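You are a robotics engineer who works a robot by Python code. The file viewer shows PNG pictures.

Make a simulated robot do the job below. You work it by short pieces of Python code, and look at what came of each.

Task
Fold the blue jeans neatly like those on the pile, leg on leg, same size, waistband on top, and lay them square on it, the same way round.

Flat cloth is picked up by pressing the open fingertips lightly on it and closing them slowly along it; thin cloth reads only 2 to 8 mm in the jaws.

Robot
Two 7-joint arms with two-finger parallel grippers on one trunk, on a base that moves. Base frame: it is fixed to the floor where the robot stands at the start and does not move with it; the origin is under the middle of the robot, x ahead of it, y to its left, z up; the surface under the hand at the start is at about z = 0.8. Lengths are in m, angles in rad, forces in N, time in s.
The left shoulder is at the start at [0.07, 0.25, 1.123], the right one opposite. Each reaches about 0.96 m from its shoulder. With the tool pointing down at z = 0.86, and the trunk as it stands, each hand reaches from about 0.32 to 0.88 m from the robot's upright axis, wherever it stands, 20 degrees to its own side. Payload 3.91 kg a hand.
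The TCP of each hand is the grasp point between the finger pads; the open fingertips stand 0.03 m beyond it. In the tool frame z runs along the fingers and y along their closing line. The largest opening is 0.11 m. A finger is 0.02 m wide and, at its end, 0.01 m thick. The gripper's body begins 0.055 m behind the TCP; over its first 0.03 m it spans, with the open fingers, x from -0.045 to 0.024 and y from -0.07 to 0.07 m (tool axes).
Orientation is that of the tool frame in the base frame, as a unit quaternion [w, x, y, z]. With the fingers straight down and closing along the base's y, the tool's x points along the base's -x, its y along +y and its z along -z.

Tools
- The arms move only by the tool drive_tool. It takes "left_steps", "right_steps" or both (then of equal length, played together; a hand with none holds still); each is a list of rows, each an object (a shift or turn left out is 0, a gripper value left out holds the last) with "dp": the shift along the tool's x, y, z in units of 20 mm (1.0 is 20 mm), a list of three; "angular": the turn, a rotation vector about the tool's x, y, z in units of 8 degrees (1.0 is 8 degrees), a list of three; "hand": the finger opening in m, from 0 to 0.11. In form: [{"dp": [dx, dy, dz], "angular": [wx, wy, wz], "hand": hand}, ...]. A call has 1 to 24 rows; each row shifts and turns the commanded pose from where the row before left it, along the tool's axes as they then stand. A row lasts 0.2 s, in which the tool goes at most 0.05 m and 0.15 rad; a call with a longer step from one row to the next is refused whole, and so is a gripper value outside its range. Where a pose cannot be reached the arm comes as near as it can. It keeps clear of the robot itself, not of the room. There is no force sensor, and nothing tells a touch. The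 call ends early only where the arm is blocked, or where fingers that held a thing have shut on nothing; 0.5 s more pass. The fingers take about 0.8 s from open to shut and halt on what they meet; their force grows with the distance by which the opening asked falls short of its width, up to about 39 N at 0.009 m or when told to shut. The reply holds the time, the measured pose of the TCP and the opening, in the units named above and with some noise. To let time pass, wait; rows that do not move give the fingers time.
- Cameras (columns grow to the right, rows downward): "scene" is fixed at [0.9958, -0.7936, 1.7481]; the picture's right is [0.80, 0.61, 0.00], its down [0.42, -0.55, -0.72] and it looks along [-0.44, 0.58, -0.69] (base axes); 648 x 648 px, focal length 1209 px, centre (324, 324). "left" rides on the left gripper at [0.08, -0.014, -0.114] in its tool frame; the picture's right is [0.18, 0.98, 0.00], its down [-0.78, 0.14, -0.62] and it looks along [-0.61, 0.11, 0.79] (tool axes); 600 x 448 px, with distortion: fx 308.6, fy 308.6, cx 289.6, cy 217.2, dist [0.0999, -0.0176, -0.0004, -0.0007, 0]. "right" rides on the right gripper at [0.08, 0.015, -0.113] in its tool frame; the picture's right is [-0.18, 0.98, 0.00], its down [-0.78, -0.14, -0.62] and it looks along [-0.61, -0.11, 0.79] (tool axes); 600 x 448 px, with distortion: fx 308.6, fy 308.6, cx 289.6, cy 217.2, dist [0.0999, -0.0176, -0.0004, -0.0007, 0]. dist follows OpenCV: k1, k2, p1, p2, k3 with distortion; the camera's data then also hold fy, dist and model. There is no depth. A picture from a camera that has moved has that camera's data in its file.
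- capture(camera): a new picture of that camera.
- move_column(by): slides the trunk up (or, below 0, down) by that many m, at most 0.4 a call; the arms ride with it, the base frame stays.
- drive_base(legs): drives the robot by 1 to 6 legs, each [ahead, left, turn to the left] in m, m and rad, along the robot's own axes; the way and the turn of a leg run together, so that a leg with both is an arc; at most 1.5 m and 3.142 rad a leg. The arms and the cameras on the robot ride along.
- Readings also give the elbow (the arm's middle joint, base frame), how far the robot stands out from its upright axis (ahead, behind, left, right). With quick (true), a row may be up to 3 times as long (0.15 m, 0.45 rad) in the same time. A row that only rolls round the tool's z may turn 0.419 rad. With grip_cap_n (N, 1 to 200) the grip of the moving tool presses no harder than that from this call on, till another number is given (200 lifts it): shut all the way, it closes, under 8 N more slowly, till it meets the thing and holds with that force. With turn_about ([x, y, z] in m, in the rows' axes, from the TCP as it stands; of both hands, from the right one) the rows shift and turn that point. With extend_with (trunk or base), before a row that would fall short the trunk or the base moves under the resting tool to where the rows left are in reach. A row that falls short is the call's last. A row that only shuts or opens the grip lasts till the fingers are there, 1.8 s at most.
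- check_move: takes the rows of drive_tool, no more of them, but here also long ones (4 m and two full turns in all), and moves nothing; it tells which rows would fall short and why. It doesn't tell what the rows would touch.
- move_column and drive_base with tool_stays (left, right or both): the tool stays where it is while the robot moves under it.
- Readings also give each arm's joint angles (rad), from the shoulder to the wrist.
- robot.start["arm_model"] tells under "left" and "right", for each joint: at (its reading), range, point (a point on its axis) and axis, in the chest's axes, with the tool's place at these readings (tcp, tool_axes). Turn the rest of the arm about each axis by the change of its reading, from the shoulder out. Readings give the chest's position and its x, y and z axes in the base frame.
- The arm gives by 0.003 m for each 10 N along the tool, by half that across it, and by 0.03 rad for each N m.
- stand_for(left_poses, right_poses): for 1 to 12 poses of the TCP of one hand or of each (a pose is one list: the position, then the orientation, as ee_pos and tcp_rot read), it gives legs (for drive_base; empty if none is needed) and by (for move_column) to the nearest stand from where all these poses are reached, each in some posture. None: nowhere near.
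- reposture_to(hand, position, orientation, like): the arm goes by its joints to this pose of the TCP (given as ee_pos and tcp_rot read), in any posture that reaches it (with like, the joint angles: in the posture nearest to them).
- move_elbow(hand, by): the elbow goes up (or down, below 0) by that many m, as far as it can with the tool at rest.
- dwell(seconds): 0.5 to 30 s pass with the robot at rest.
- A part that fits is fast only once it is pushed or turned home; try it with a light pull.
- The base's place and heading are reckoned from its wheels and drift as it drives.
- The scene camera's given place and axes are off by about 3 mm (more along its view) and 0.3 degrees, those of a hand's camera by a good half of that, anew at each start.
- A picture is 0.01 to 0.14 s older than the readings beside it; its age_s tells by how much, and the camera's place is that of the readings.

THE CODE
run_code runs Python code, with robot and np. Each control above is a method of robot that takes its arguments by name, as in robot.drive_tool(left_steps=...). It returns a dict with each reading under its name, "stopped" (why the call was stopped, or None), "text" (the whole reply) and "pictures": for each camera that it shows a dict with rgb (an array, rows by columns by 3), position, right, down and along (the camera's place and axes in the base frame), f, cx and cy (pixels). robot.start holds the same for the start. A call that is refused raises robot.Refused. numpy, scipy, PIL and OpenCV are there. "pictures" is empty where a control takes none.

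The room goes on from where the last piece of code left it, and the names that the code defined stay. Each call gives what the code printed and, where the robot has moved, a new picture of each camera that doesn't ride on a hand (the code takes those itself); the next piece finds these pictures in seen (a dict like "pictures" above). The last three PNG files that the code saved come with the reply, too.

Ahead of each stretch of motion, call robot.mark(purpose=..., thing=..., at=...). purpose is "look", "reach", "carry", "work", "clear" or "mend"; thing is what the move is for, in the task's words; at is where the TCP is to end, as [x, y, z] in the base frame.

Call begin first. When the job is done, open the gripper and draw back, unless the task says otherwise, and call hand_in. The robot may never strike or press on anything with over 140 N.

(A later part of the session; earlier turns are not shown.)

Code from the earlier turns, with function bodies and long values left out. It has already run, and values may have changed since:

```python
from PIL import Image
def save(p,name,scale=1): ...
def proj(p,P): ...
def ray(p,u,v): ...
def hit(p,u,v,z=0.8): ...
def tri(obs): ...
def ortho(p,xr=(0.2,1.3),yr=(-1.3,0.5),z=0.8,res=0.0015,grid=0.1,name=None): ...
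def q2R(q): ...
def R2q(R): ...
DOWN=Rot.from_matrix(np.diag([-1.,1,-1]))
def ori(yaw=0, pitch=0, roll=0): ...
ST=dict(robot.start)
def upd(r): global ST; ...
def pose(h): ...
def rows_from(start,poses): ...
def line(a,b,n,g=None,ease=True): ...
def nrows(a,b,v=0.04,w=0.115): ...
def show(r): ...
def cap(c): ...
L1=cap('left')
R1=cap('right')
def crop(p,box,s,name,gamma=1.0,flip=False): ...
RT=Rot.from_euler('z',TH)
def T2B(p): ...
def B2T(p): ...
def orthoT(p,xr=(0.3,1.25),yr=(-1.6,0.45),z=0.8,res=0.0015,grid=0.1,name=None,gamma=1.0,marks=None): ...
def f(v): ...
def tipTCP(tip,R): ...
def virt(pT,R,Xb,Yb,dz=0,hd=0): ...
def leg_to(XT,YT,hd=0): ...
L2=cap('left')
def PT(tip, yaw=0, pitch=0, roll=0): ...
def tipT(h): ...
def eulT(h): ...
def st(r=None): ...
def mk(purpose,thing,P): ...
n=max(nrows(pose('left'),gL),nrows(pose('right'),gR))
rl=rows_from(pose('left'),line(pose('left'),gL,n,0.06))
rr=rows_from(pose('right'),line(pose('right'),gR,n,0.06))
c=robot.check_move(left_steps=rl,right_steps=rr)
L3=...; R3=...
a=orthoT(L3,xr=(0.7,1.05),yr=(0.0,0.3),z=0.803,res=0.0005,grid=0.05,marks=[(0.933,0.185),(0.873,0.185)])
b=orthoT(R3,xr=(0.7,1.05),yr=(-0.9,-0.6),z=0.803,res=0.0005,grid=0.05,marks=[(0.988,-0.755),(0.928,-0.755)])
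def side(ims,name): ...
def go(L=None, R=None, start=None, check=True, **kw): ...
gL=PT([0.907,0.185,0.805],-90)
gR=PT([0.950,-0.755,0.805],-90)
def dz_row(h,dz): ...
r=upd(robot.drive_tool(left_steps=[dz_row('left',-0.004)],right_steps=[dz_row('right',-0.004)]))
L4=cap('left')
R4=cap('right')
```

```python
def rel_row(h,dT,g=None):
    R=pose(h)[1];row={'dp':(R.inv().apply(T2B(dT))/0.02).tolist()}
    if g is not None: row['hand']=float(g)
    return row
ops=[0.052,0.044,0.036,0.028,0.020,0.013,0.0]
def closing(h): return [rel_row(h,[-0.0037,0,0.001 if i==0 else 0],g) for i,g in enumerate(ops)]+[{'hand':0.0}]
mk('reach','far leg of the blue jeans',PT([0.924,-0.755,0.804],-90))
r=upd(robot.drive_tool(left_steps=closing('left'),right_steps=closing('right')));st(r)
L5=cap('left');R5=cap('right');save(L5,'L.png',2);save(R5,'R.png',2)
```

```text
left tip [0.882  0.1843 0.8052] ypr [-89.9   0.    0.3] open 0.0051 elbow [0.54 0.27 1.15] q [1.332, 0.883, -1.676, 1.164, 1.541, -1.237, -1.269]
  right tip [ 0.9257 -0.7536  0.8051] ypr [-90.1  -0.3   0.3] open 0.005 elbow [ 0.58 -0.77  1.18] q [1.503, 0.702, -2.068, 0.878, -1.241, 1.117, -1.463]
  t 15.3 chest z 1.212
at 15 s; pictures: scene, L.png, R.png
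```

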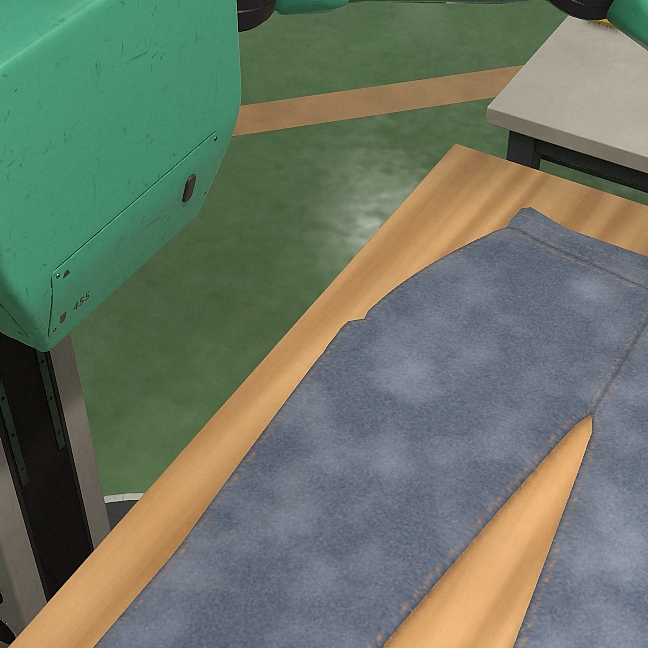

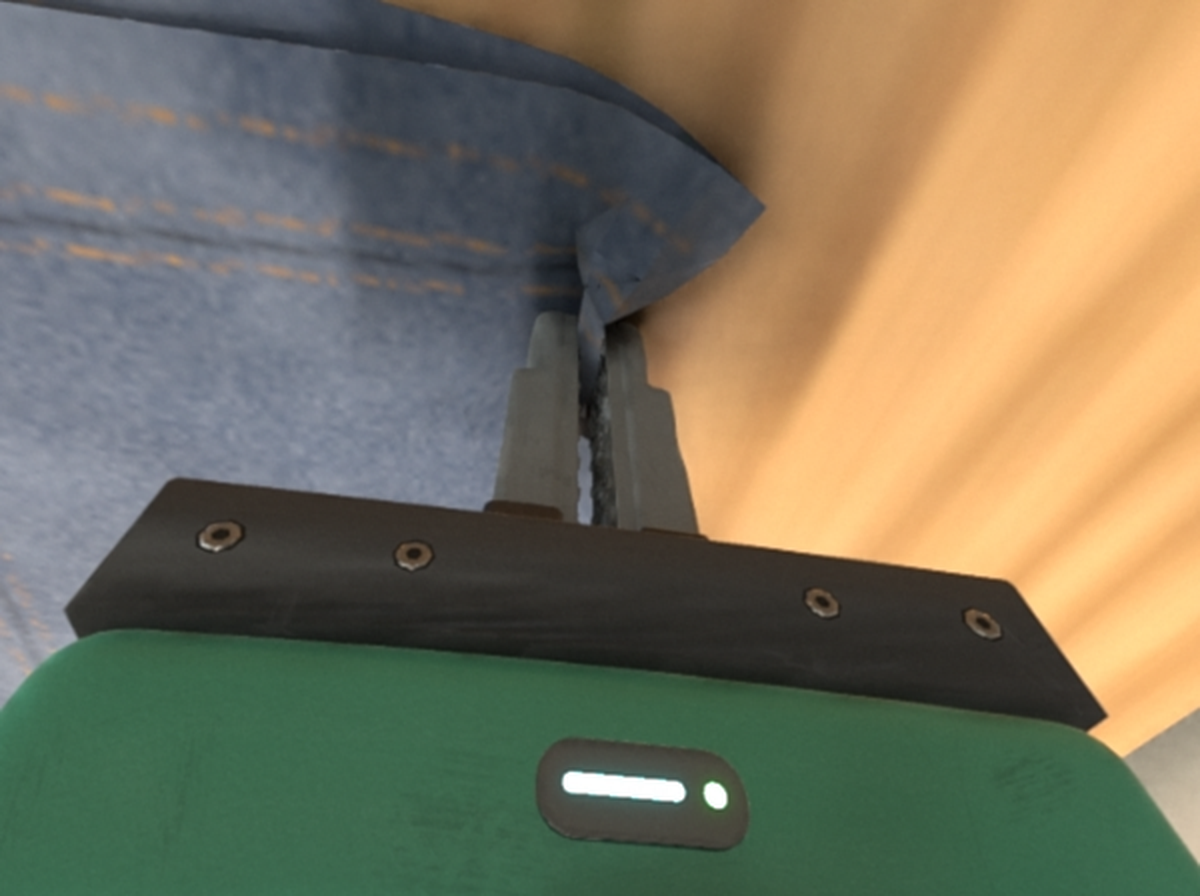

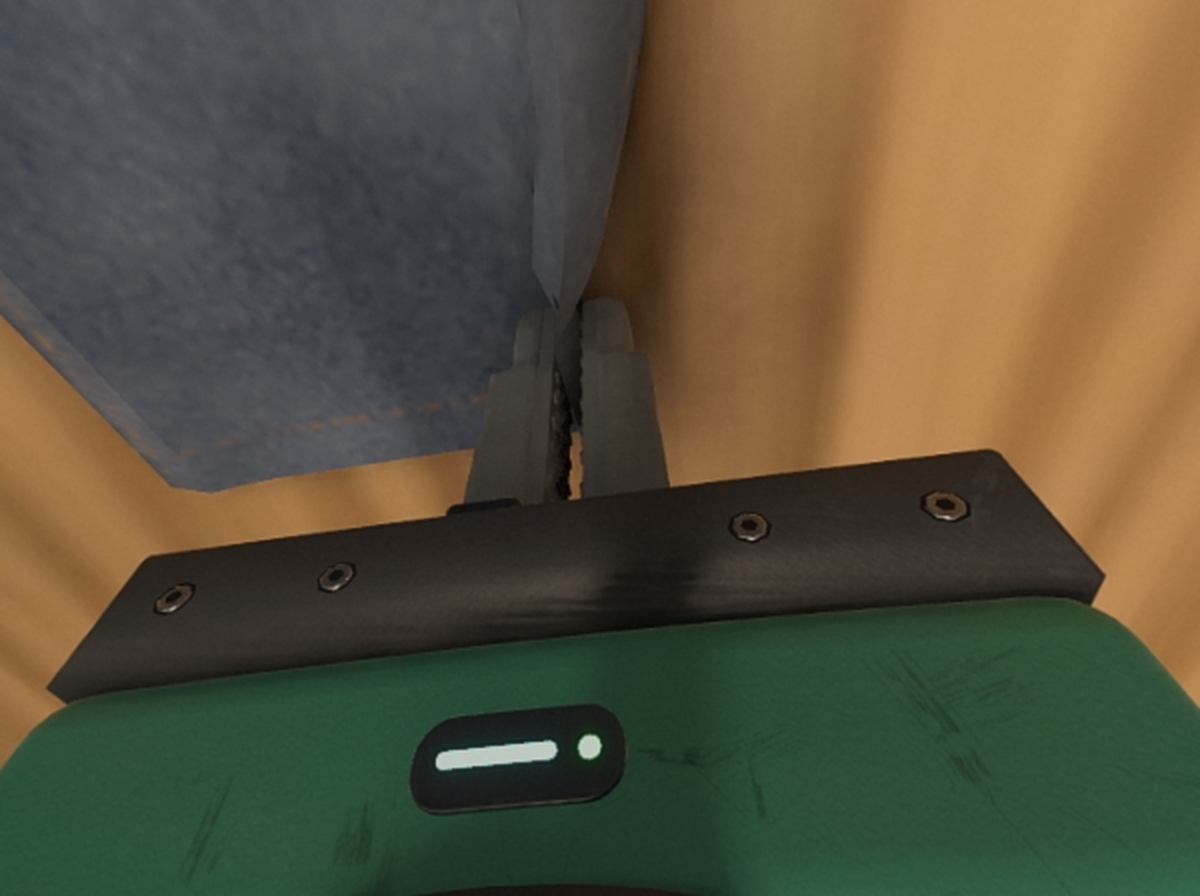

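```python
XC=0.704
l0=tipT('left');r0=tipT('right');D0=np.linalg.norm(l0-r0)
def flip(th):
    t=np.radians(th);roll=30*max(0,(th-60)/120)
    l=np.array([XC+(l0[0]-XC)*np.cos(t),l0[1],0.805+0.160*np.sin(t)+0.010*th/180])
    r=np.array([XC+(r0[0]-XC)*np.cos(t),r0[1],0.805+0.172*np.sin(t)+0.010*th/180])
    D=D0+0.005*np.sin(t)**0.5 if 0<th<180 else D0
    r[1]=l[1]-np.sqrt(D**2-(l[0]-r[0])**2-(l[2]-r[2])**2)
    return PT(l,-90,0,roll)+(None,),PT(r,-90,0,roll)+(None,)
ths=[5,12,21,31,41,51,61,71,80,87]
P=[flip(t) for t in ths]
mk('work','far leg of the blue jeans',flip(180)[1])
r=go([p[0] for p in P],[p[1] for p in P]);st(r)
L6=cap('left');R6=cap('right');save(L6,'L.png',2);save(R6,'R.png',2)
```

```text
left tip [0.7124 0.1833 0.9678] ypr [-90.1   0.4   6.3] open 0.0048 elbow [0.36 0.36 1.21] q [1.555, 1.403, -1.62, 1.957, 1.491, -1.415, -1.005]
  right tip [ 0.7136 -0.7589  0.978 ] ypr [-90.2   0.    6.5] open 0.005 elbow [ 0.35 -0.92  1.25] q [2.066, 1.379, -2.166, 1.915, -1.578, 1.337, -1.058]
  t 17.7 chest z 1.2111
at 18 s; pictures: scene, L.png, R.png
```

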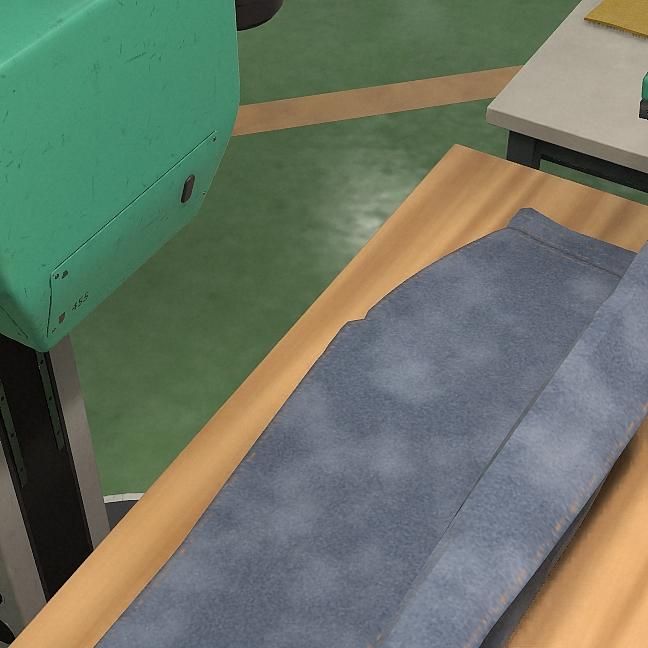

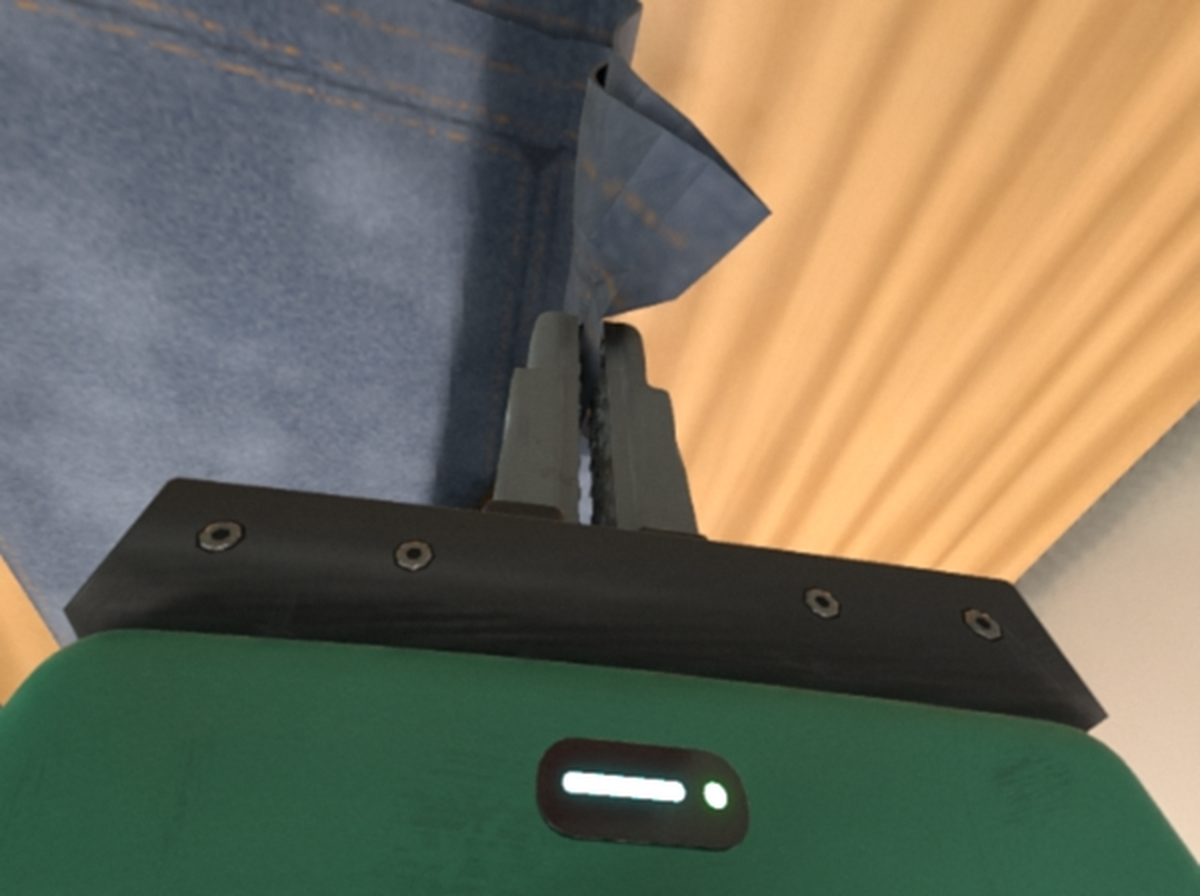

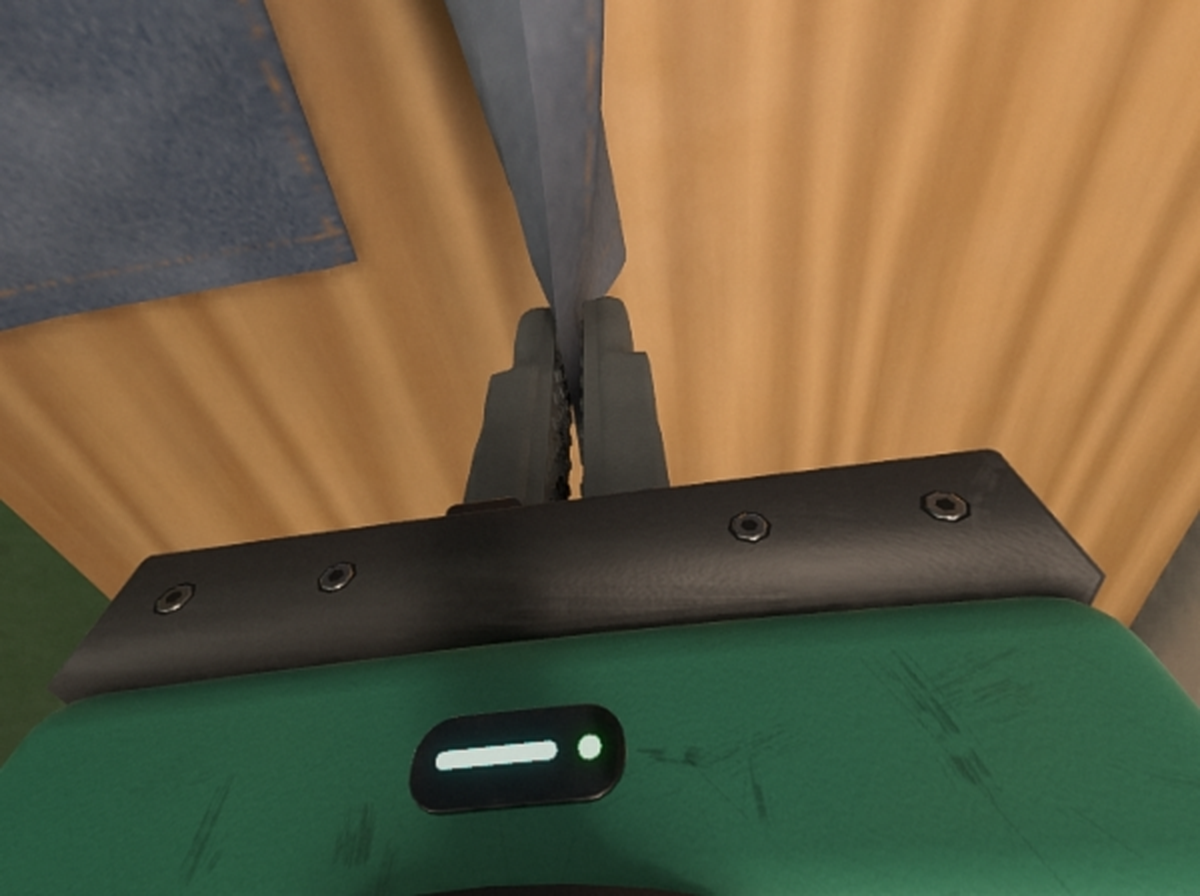

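```python
ths=[94,103,112,121,130,139,148,156,163,168]
P=[flip(t) for t in ths]
r=go([p[0] for p in P],[p[1] for p in P]);st(r)
L7=cap('left');R7=cap('right');save(L7,'L.png',2);save(R7,'R.png',2)
```

```text
left tip [0.5303 0.1866 0.8472] ypr [-90.   -0.2  27.2] open 0.0048 elbow [0.15 0.36 1.22] q [1.419, 1.927, -2.108, 2.414, 0.658, -0.74, -0.716]
  right tip [ 0.4879 -0.7589  0.8506] ypr [-90.   -0.1  27.2] open 0.005 elbow [ 0.03 -0.84  1.13] q [1.861, 2.274, -2.335, 2.424, -2.26, 0.92, -1.237]
  t 23.8 chest z 1.2119
at 24 s; pictures: scene, L.png, R.png
```

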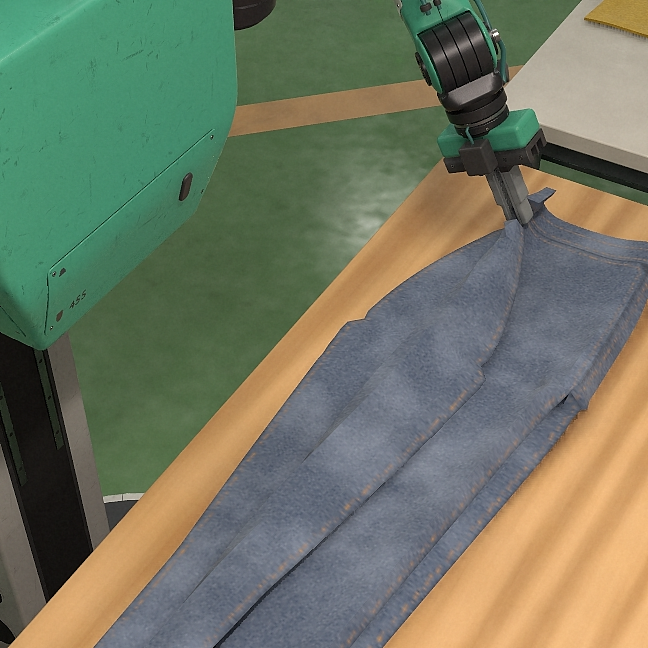

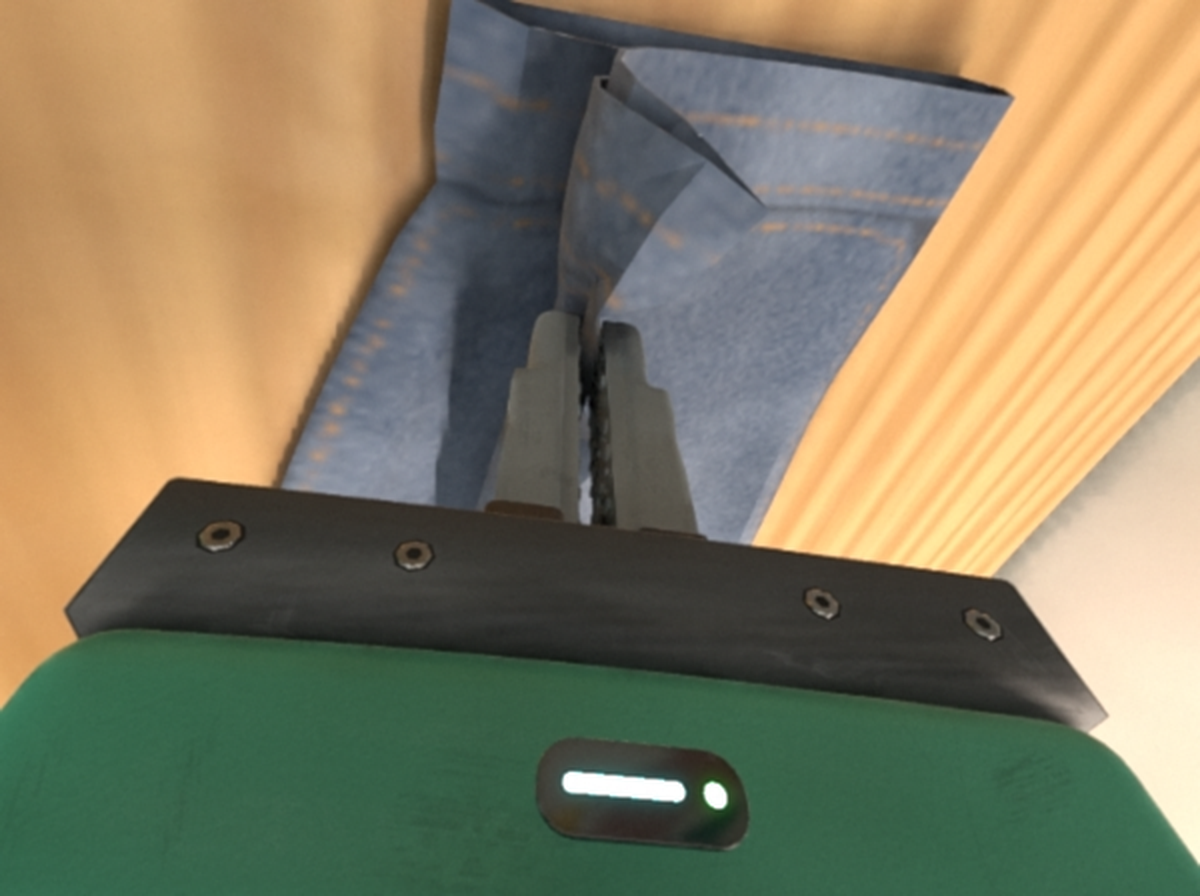

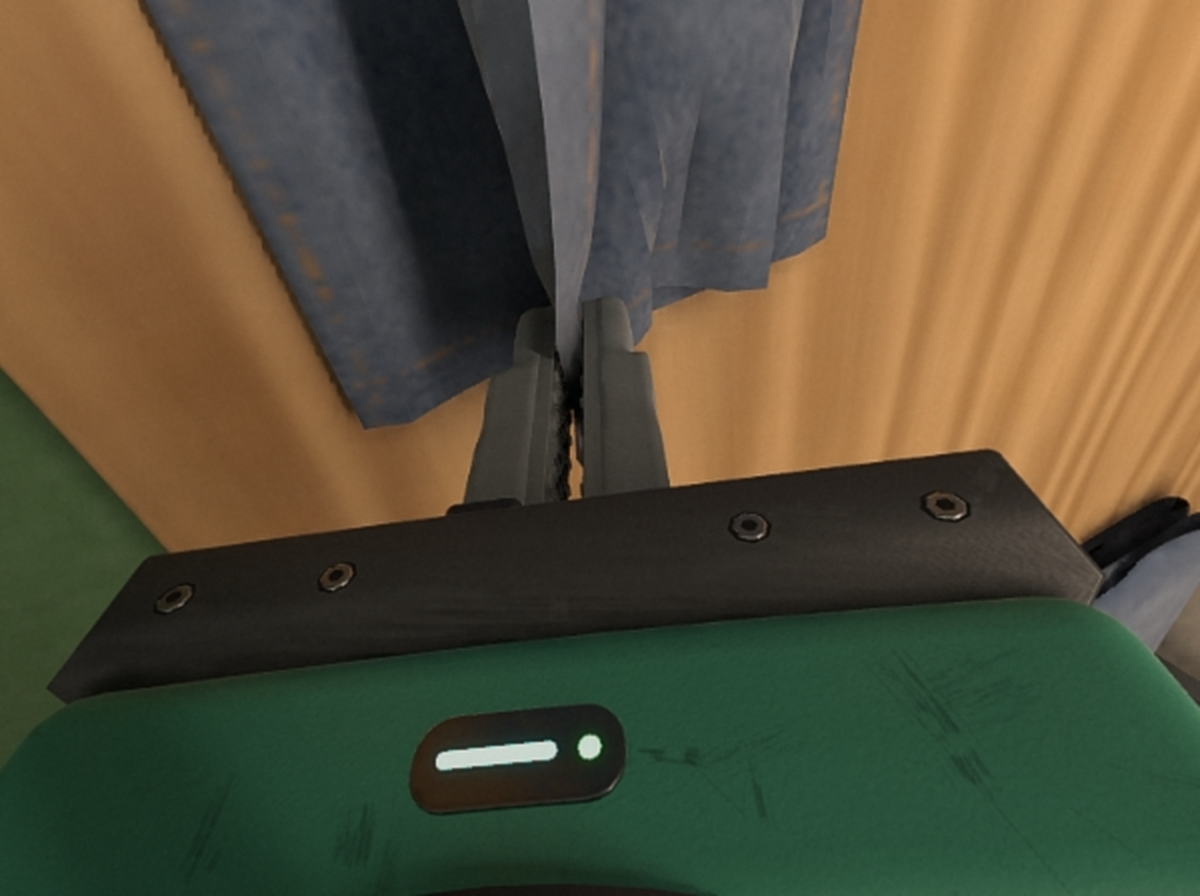

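```python
S7=seen['scene']
orthoT(S7,xr=(0.35,0.8),yr=(-0.6,0.35),z=0.812,res=0.0007,name='oS.png',grid=0.05,gamma=0.8)
orthoT(R7,xr=(0.35,0.75),yr=(-0.9,-0.55),z=0.81,res=0.0005,name='oR.png',grid=0.05,gamma=0.7)
crop(S7,(180,180,648,648),2,'c1.png',0.9)
```

```text
at 24 s; pictures: oS.png, oR.png, c1.png
```

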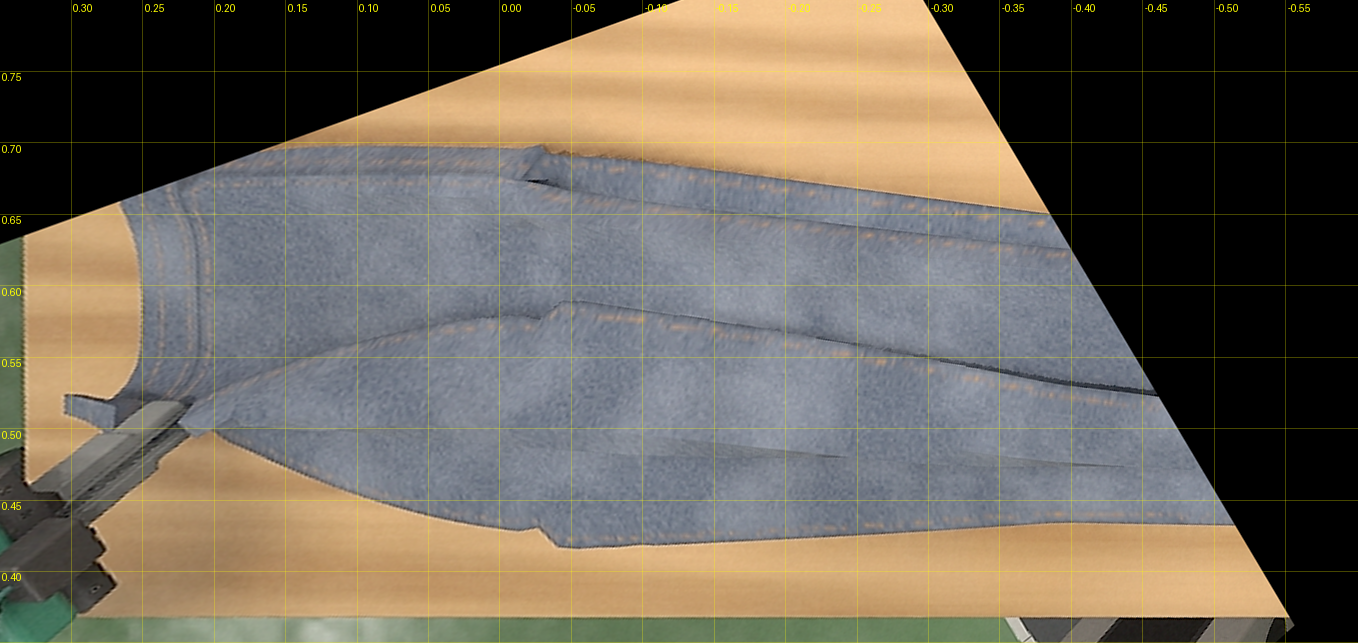

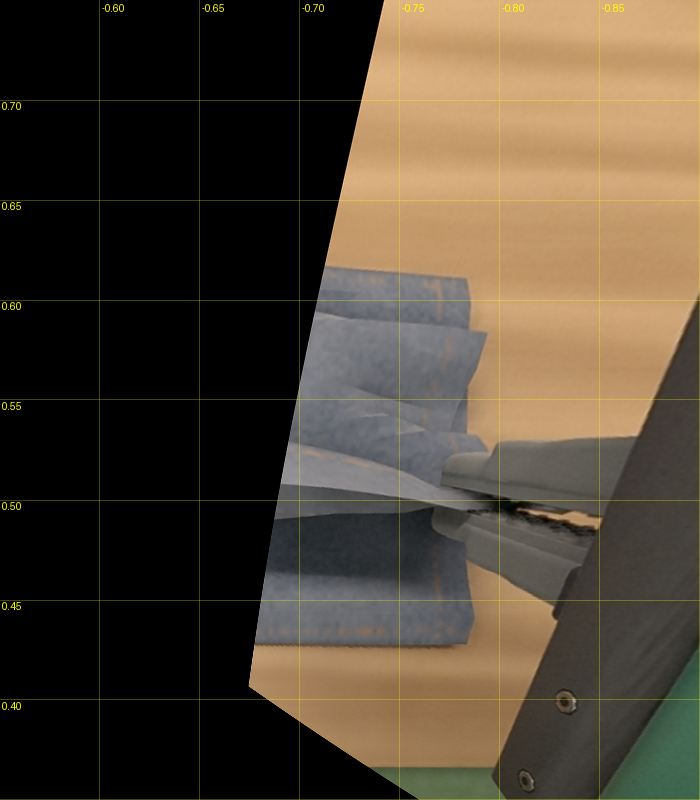

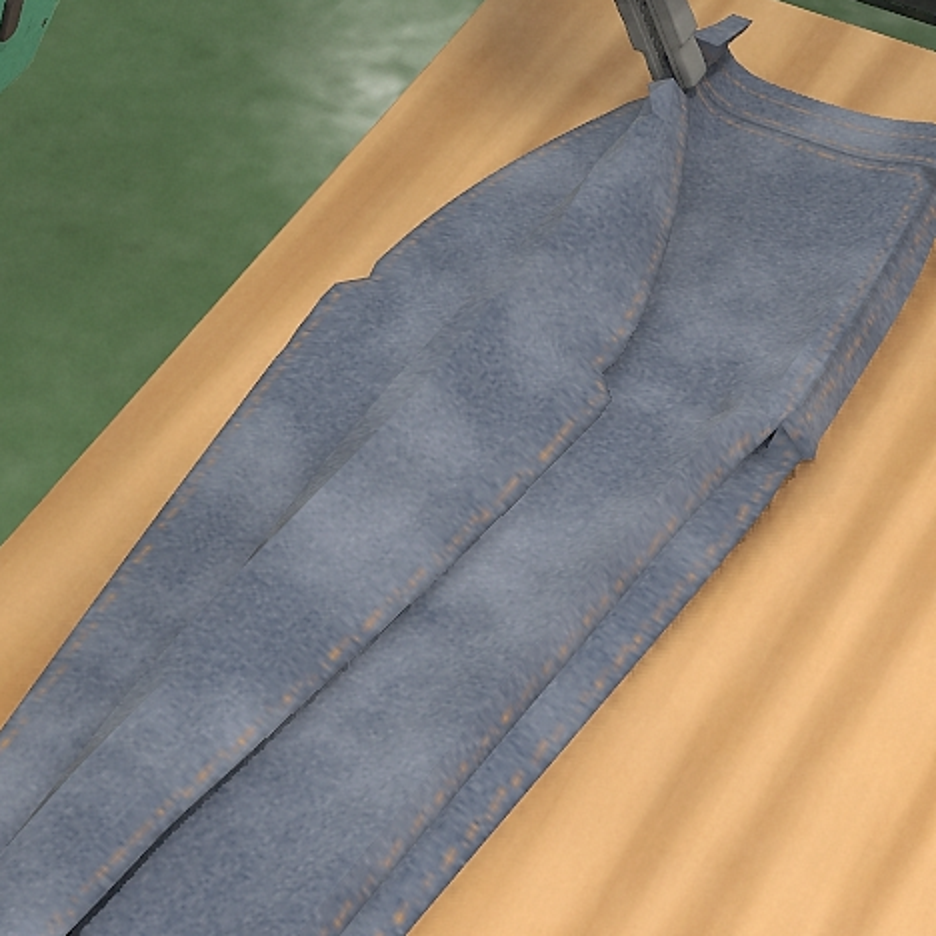

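```python
def pair(lx,lz,rx,rz,roll,ex=0.004,rollr=None):
    l=np.array([lx,l0[1],0.805+lz]);r=np.array([rx,0,0.805+rz]);D=D0+ex
    r[1]=l[1]-np.sqrt(D**2-(l[0]-r[0])**2-(l[2]-r[2])**2)
    return PT(l,-90,0,roll)+(None,),PT(r,-90,0,roll if rollr is None else rollr)+(None,)
up=[(0.545,0.065,0.503,0.068,24),(0.570,0.097,0.528,0.100,20),(0.600,0.125,0.556,0.130,16),(0.635,0.147,0.588,0.155,12),(0.670,0.160,0.618,0.172,8),(0.700,0.165,0.638,0.177,5),(0.708,0.165,0.640,0.172,4),(0.706,0.164,0.630,0.152,4),(0.700,0.162,0.622,0.136,4)]
P=[pair(*u) for u in up]
mk('mend','far leg of the blue jeans',P[-1][1])
r=go([p[0] for p in P],[p[1] for p in P]);st(r)
R8=cap('right');save(R8,'R.png',2)
```

```text
left tip [0.7012 0.1831 0.9669] ypr [-90.  -0.   4.] open 0.0048 elbow [0.36 0.36 1.21] q [1.541, 1.408, -1.604, 1.967, 1.503, -1.454, -1.002]
  right tip [ 0.6239 -0.7534  0.9405] ypr [-90.    0.1   3.9] open 0.005 elbow [ 0.28 -0.93  1.21] q [1.909, 1.585, -2.056, 2.131, -1.691, 1.389, -1.021]
  t 26.7 chest z 1.2124
at 27 s; pictures: scene, R.png
```

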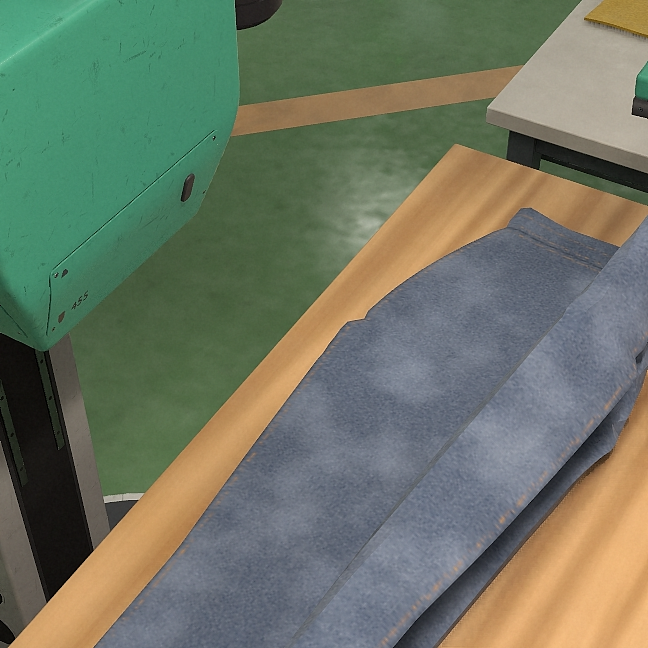

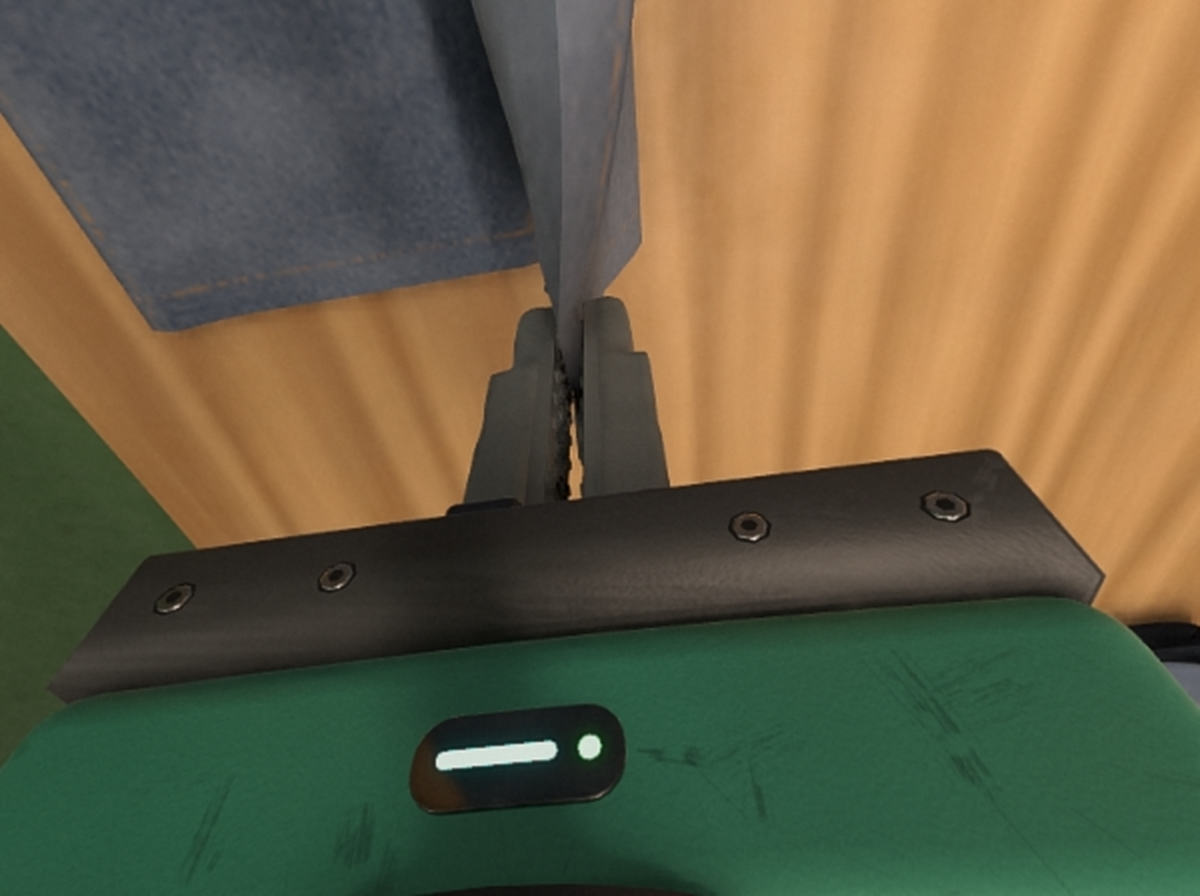

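```python
dn=[(0.682,0.155,0.606,0.124,6),(0.655,0.142,0.585,0.112,9),(0.628,0.124,0.563,0.097,13),(0.602,0.102,0.541,0.080,17),(0.579,0.078,0.520,0.061,21),(0.560,0.054,0.502,0.043,24),(0.546,0.032,0.489,0.027,27),(0.538,0.018,0.481,0.017,28)]
P=[pair(*u,ex=0.002) for u in dn]
mk('work','far leg of the blue jeans',P[-1][1])
r=go([p[0] for p in P],[p[1] for p in P]);st(r)
R8=cap('right');L8=cap('left');S8=cap('scene');save(R8,'R.png',2);save(L8,'L.png',2)
orthoT(S8,xr=(0.35,0.8),yr=(-0.6,0.35),z=0.812,res=0.0007,name='oS.png',grid=0.05,gamma=0.8)
```

```text
left tip [0.5366 0.1853 0.823 ] ypr [-90.   -0.2  28. ] open 0.0049 elbow [0.18 0.36 1.22] q [1.361, 1.852, -2.14, 2.368, 0.518, -0.682, -0.572]
  right tip [ 0.4798 -0.756   0.822 ] ypr [-89.7   0.2  28. ] open 0.0051 elbow [ 0.05 -0.86  1.16] q [1.751, 2.203, -2.403, 2.393, -2.41, 0.759, -1.103]
  t 29.2 chest z 1.2123
at 29 s; pictures: scene, R.png, L.png, oS.png
```

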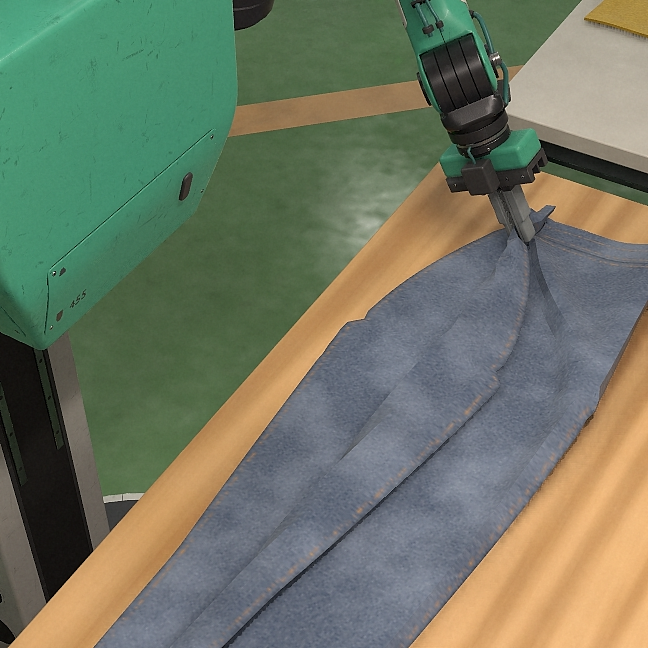

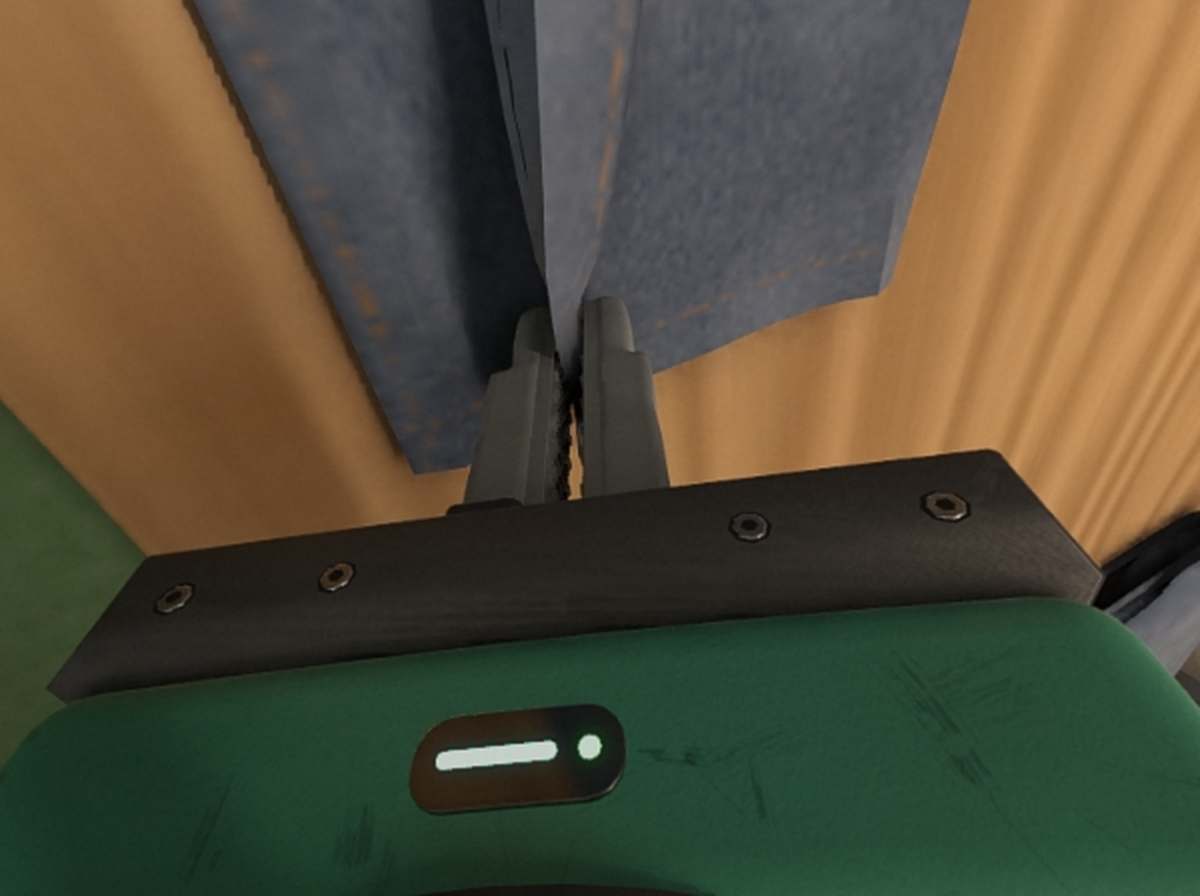

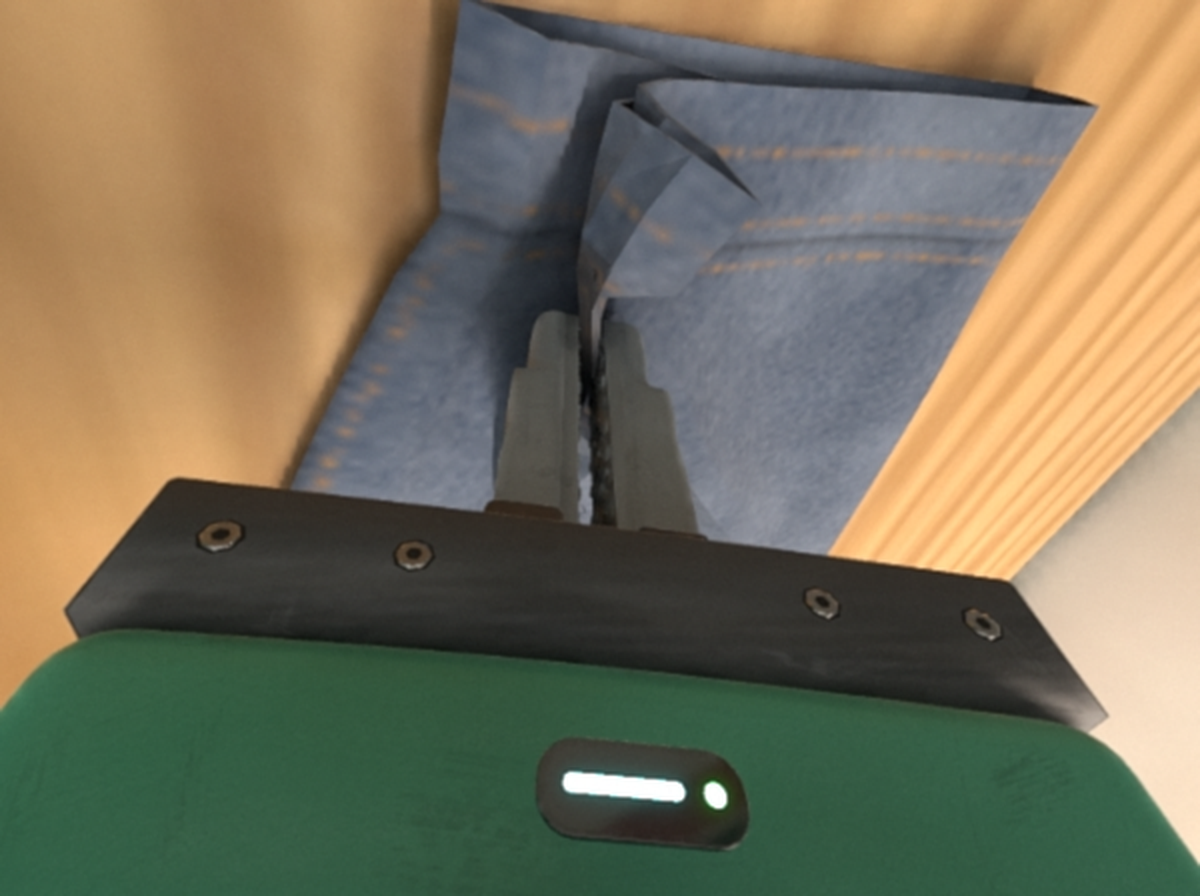

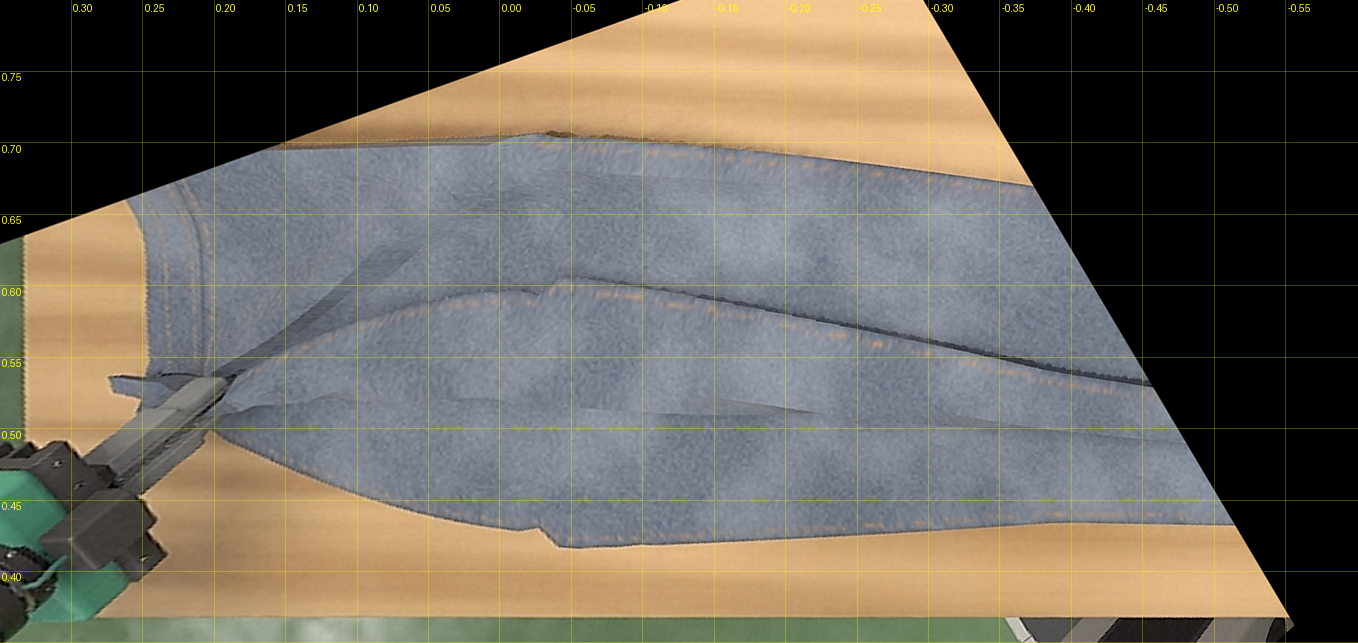

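```python
def rel(h):
    t=tipT(h)
    return [PT(t+d,-90,0,ro)+(g,) for d,ro,g in [([-0.004,0,0.002],24,0.025),([-0.014,0,0.003],18,0.04),([-0.035,0,0.003],13,0.04),([-0.058,0,0.004],10,0.04),([-0.075,0,0.018],8,0.04),([-0.08,0,0.05],4,0.04),([-0.075,0,0.08],0,0.04)]]
a,b=rel('left'),rel('right')
mk('clear','far leg of the blue jeans',b[-1])
r=go(a,b);st(r)
R9=cap('right');L9=cap('left');S9=cap('scene');save(R9,'R.png',2);save(L9,'L.png',2)
orthoT(S9,xr=(0.35,0.8),yr=(-0.6,0.35),z=0.812,res=0.0007,name='oS.png',grid=0.05,gamma=0.8)
```

```text
left tip [0.4606 0.1859 0.9037] ypr [-89.9  -0.   -0.2] open 0.0399 elbow [0.15 0.35 1.24] q [1.319, 1.941, -1.719, 2.459, 1.326, -1.264, -1.016]
  right tip [ 0.4047 -0.7566  0.902 ] ypr [-89.9  -0.2   0.1] open 0.0401 elbow [ 0.06 -0.87  1.21] q [1.55, 2.157, -1.918, 2.501, -1.857, 1.344, -1.204]
  t 31.2 chest z 1.2122
at 31 s; pictures: scene, R.png, L.png, oS.png
```

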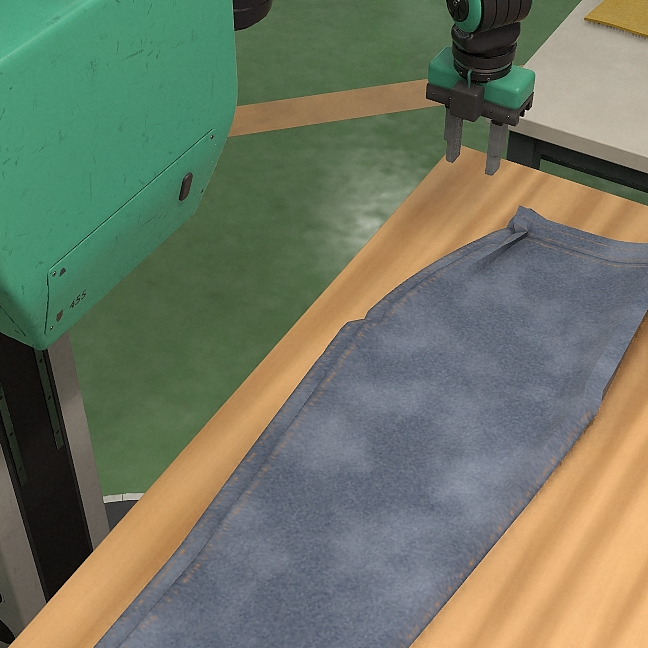

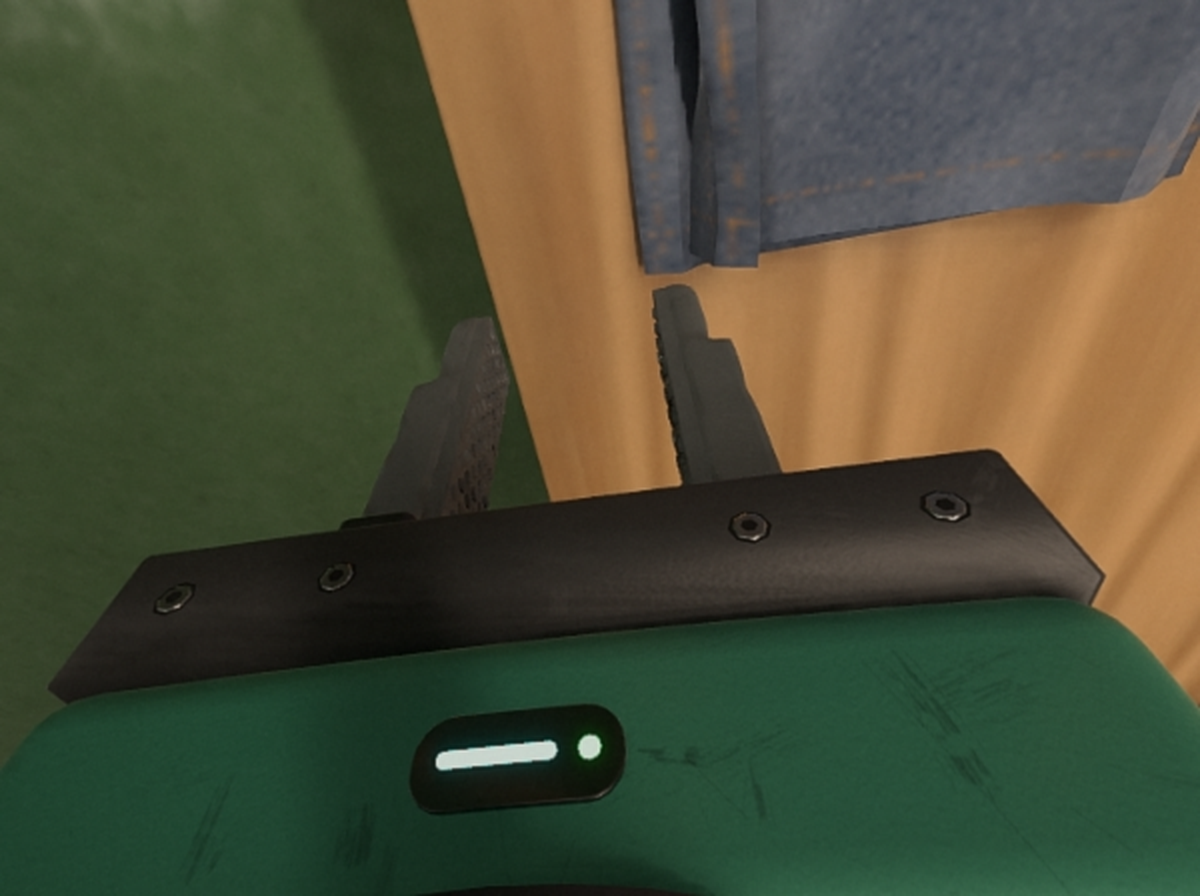

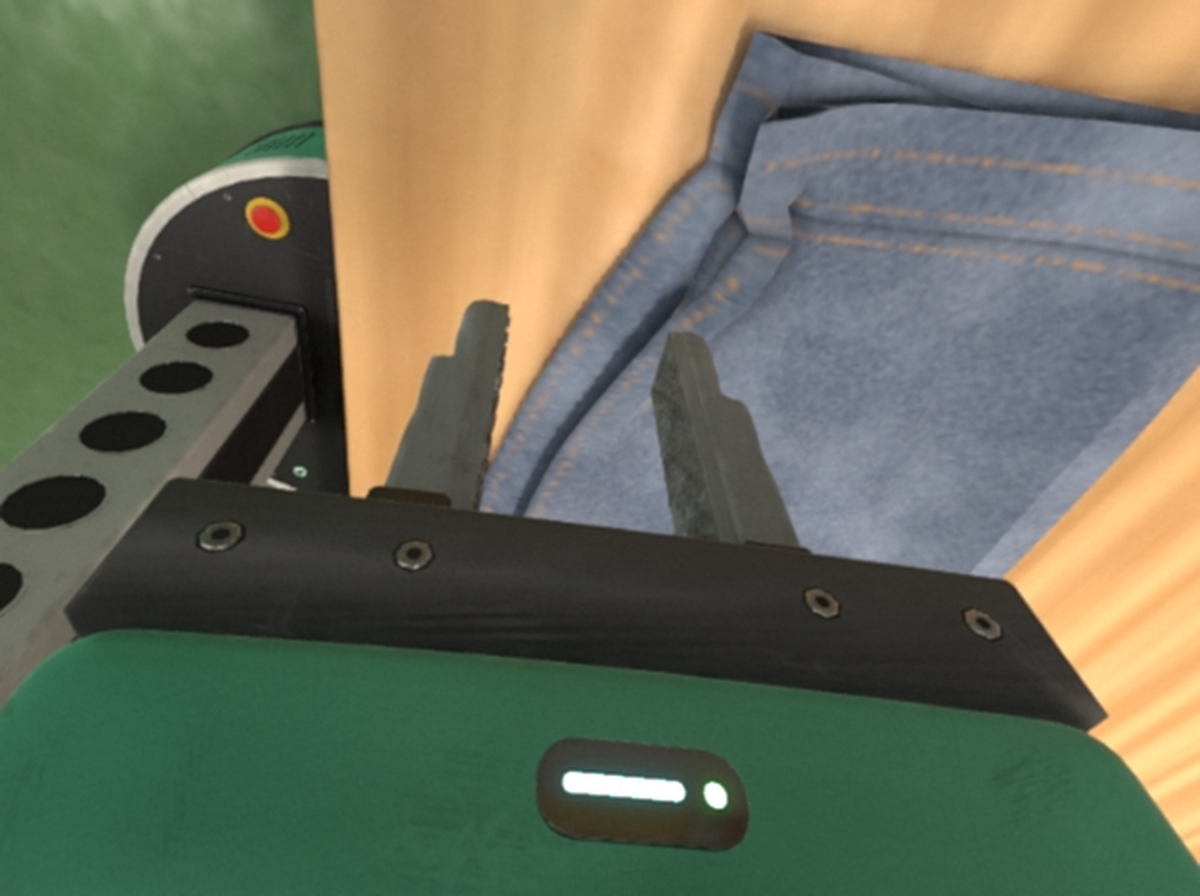

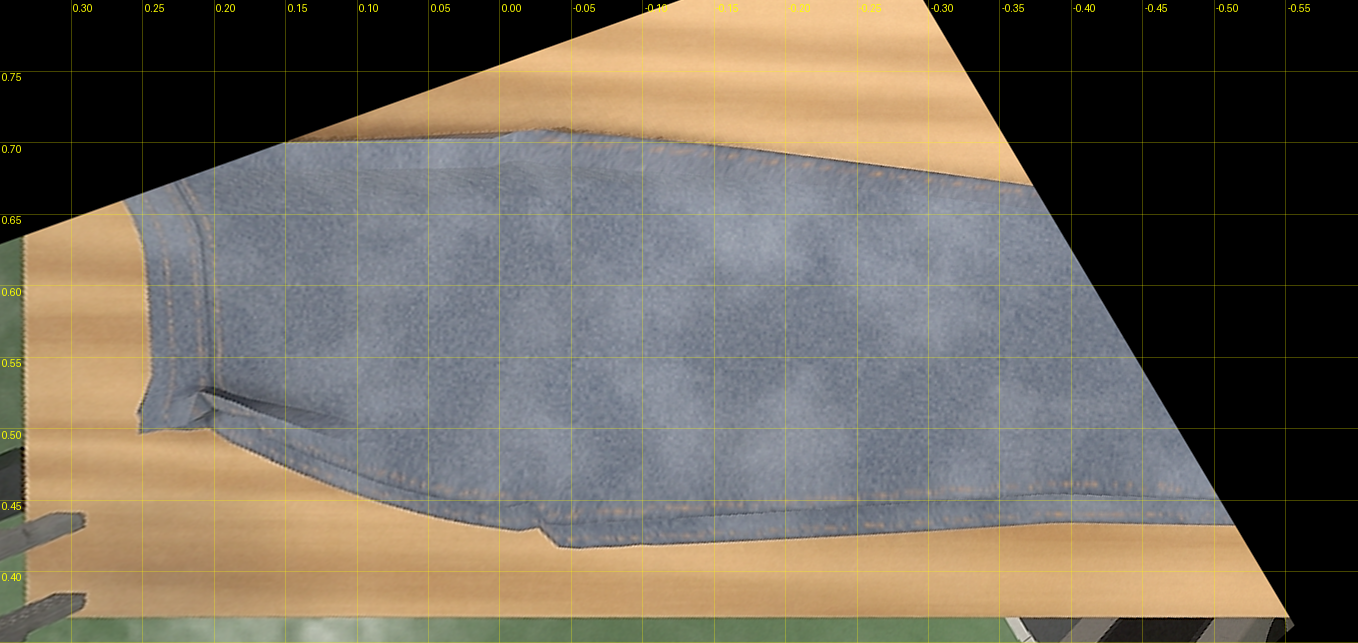

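```python
crop(R9,(280,0,600,170),4,'c1.png',0.7)
crop(L9,(290,0,600,220),4,'c2.png',0.9)
a=orthoT(R9,xr=(0.35,0.75),yr=(-0.85,-0.62),z=0.812,res=0.0005,grid=0.05,gamma=0.7)
b=orthoT(L9,xr=(0.35,0.75),yr=(-0.05,0.3),z=0.812,res=0.0005,grid=0.05)
side([b,a],'o.png')
```

```text
at 31 s; pictures: c1.png, c2.png, o.png
```

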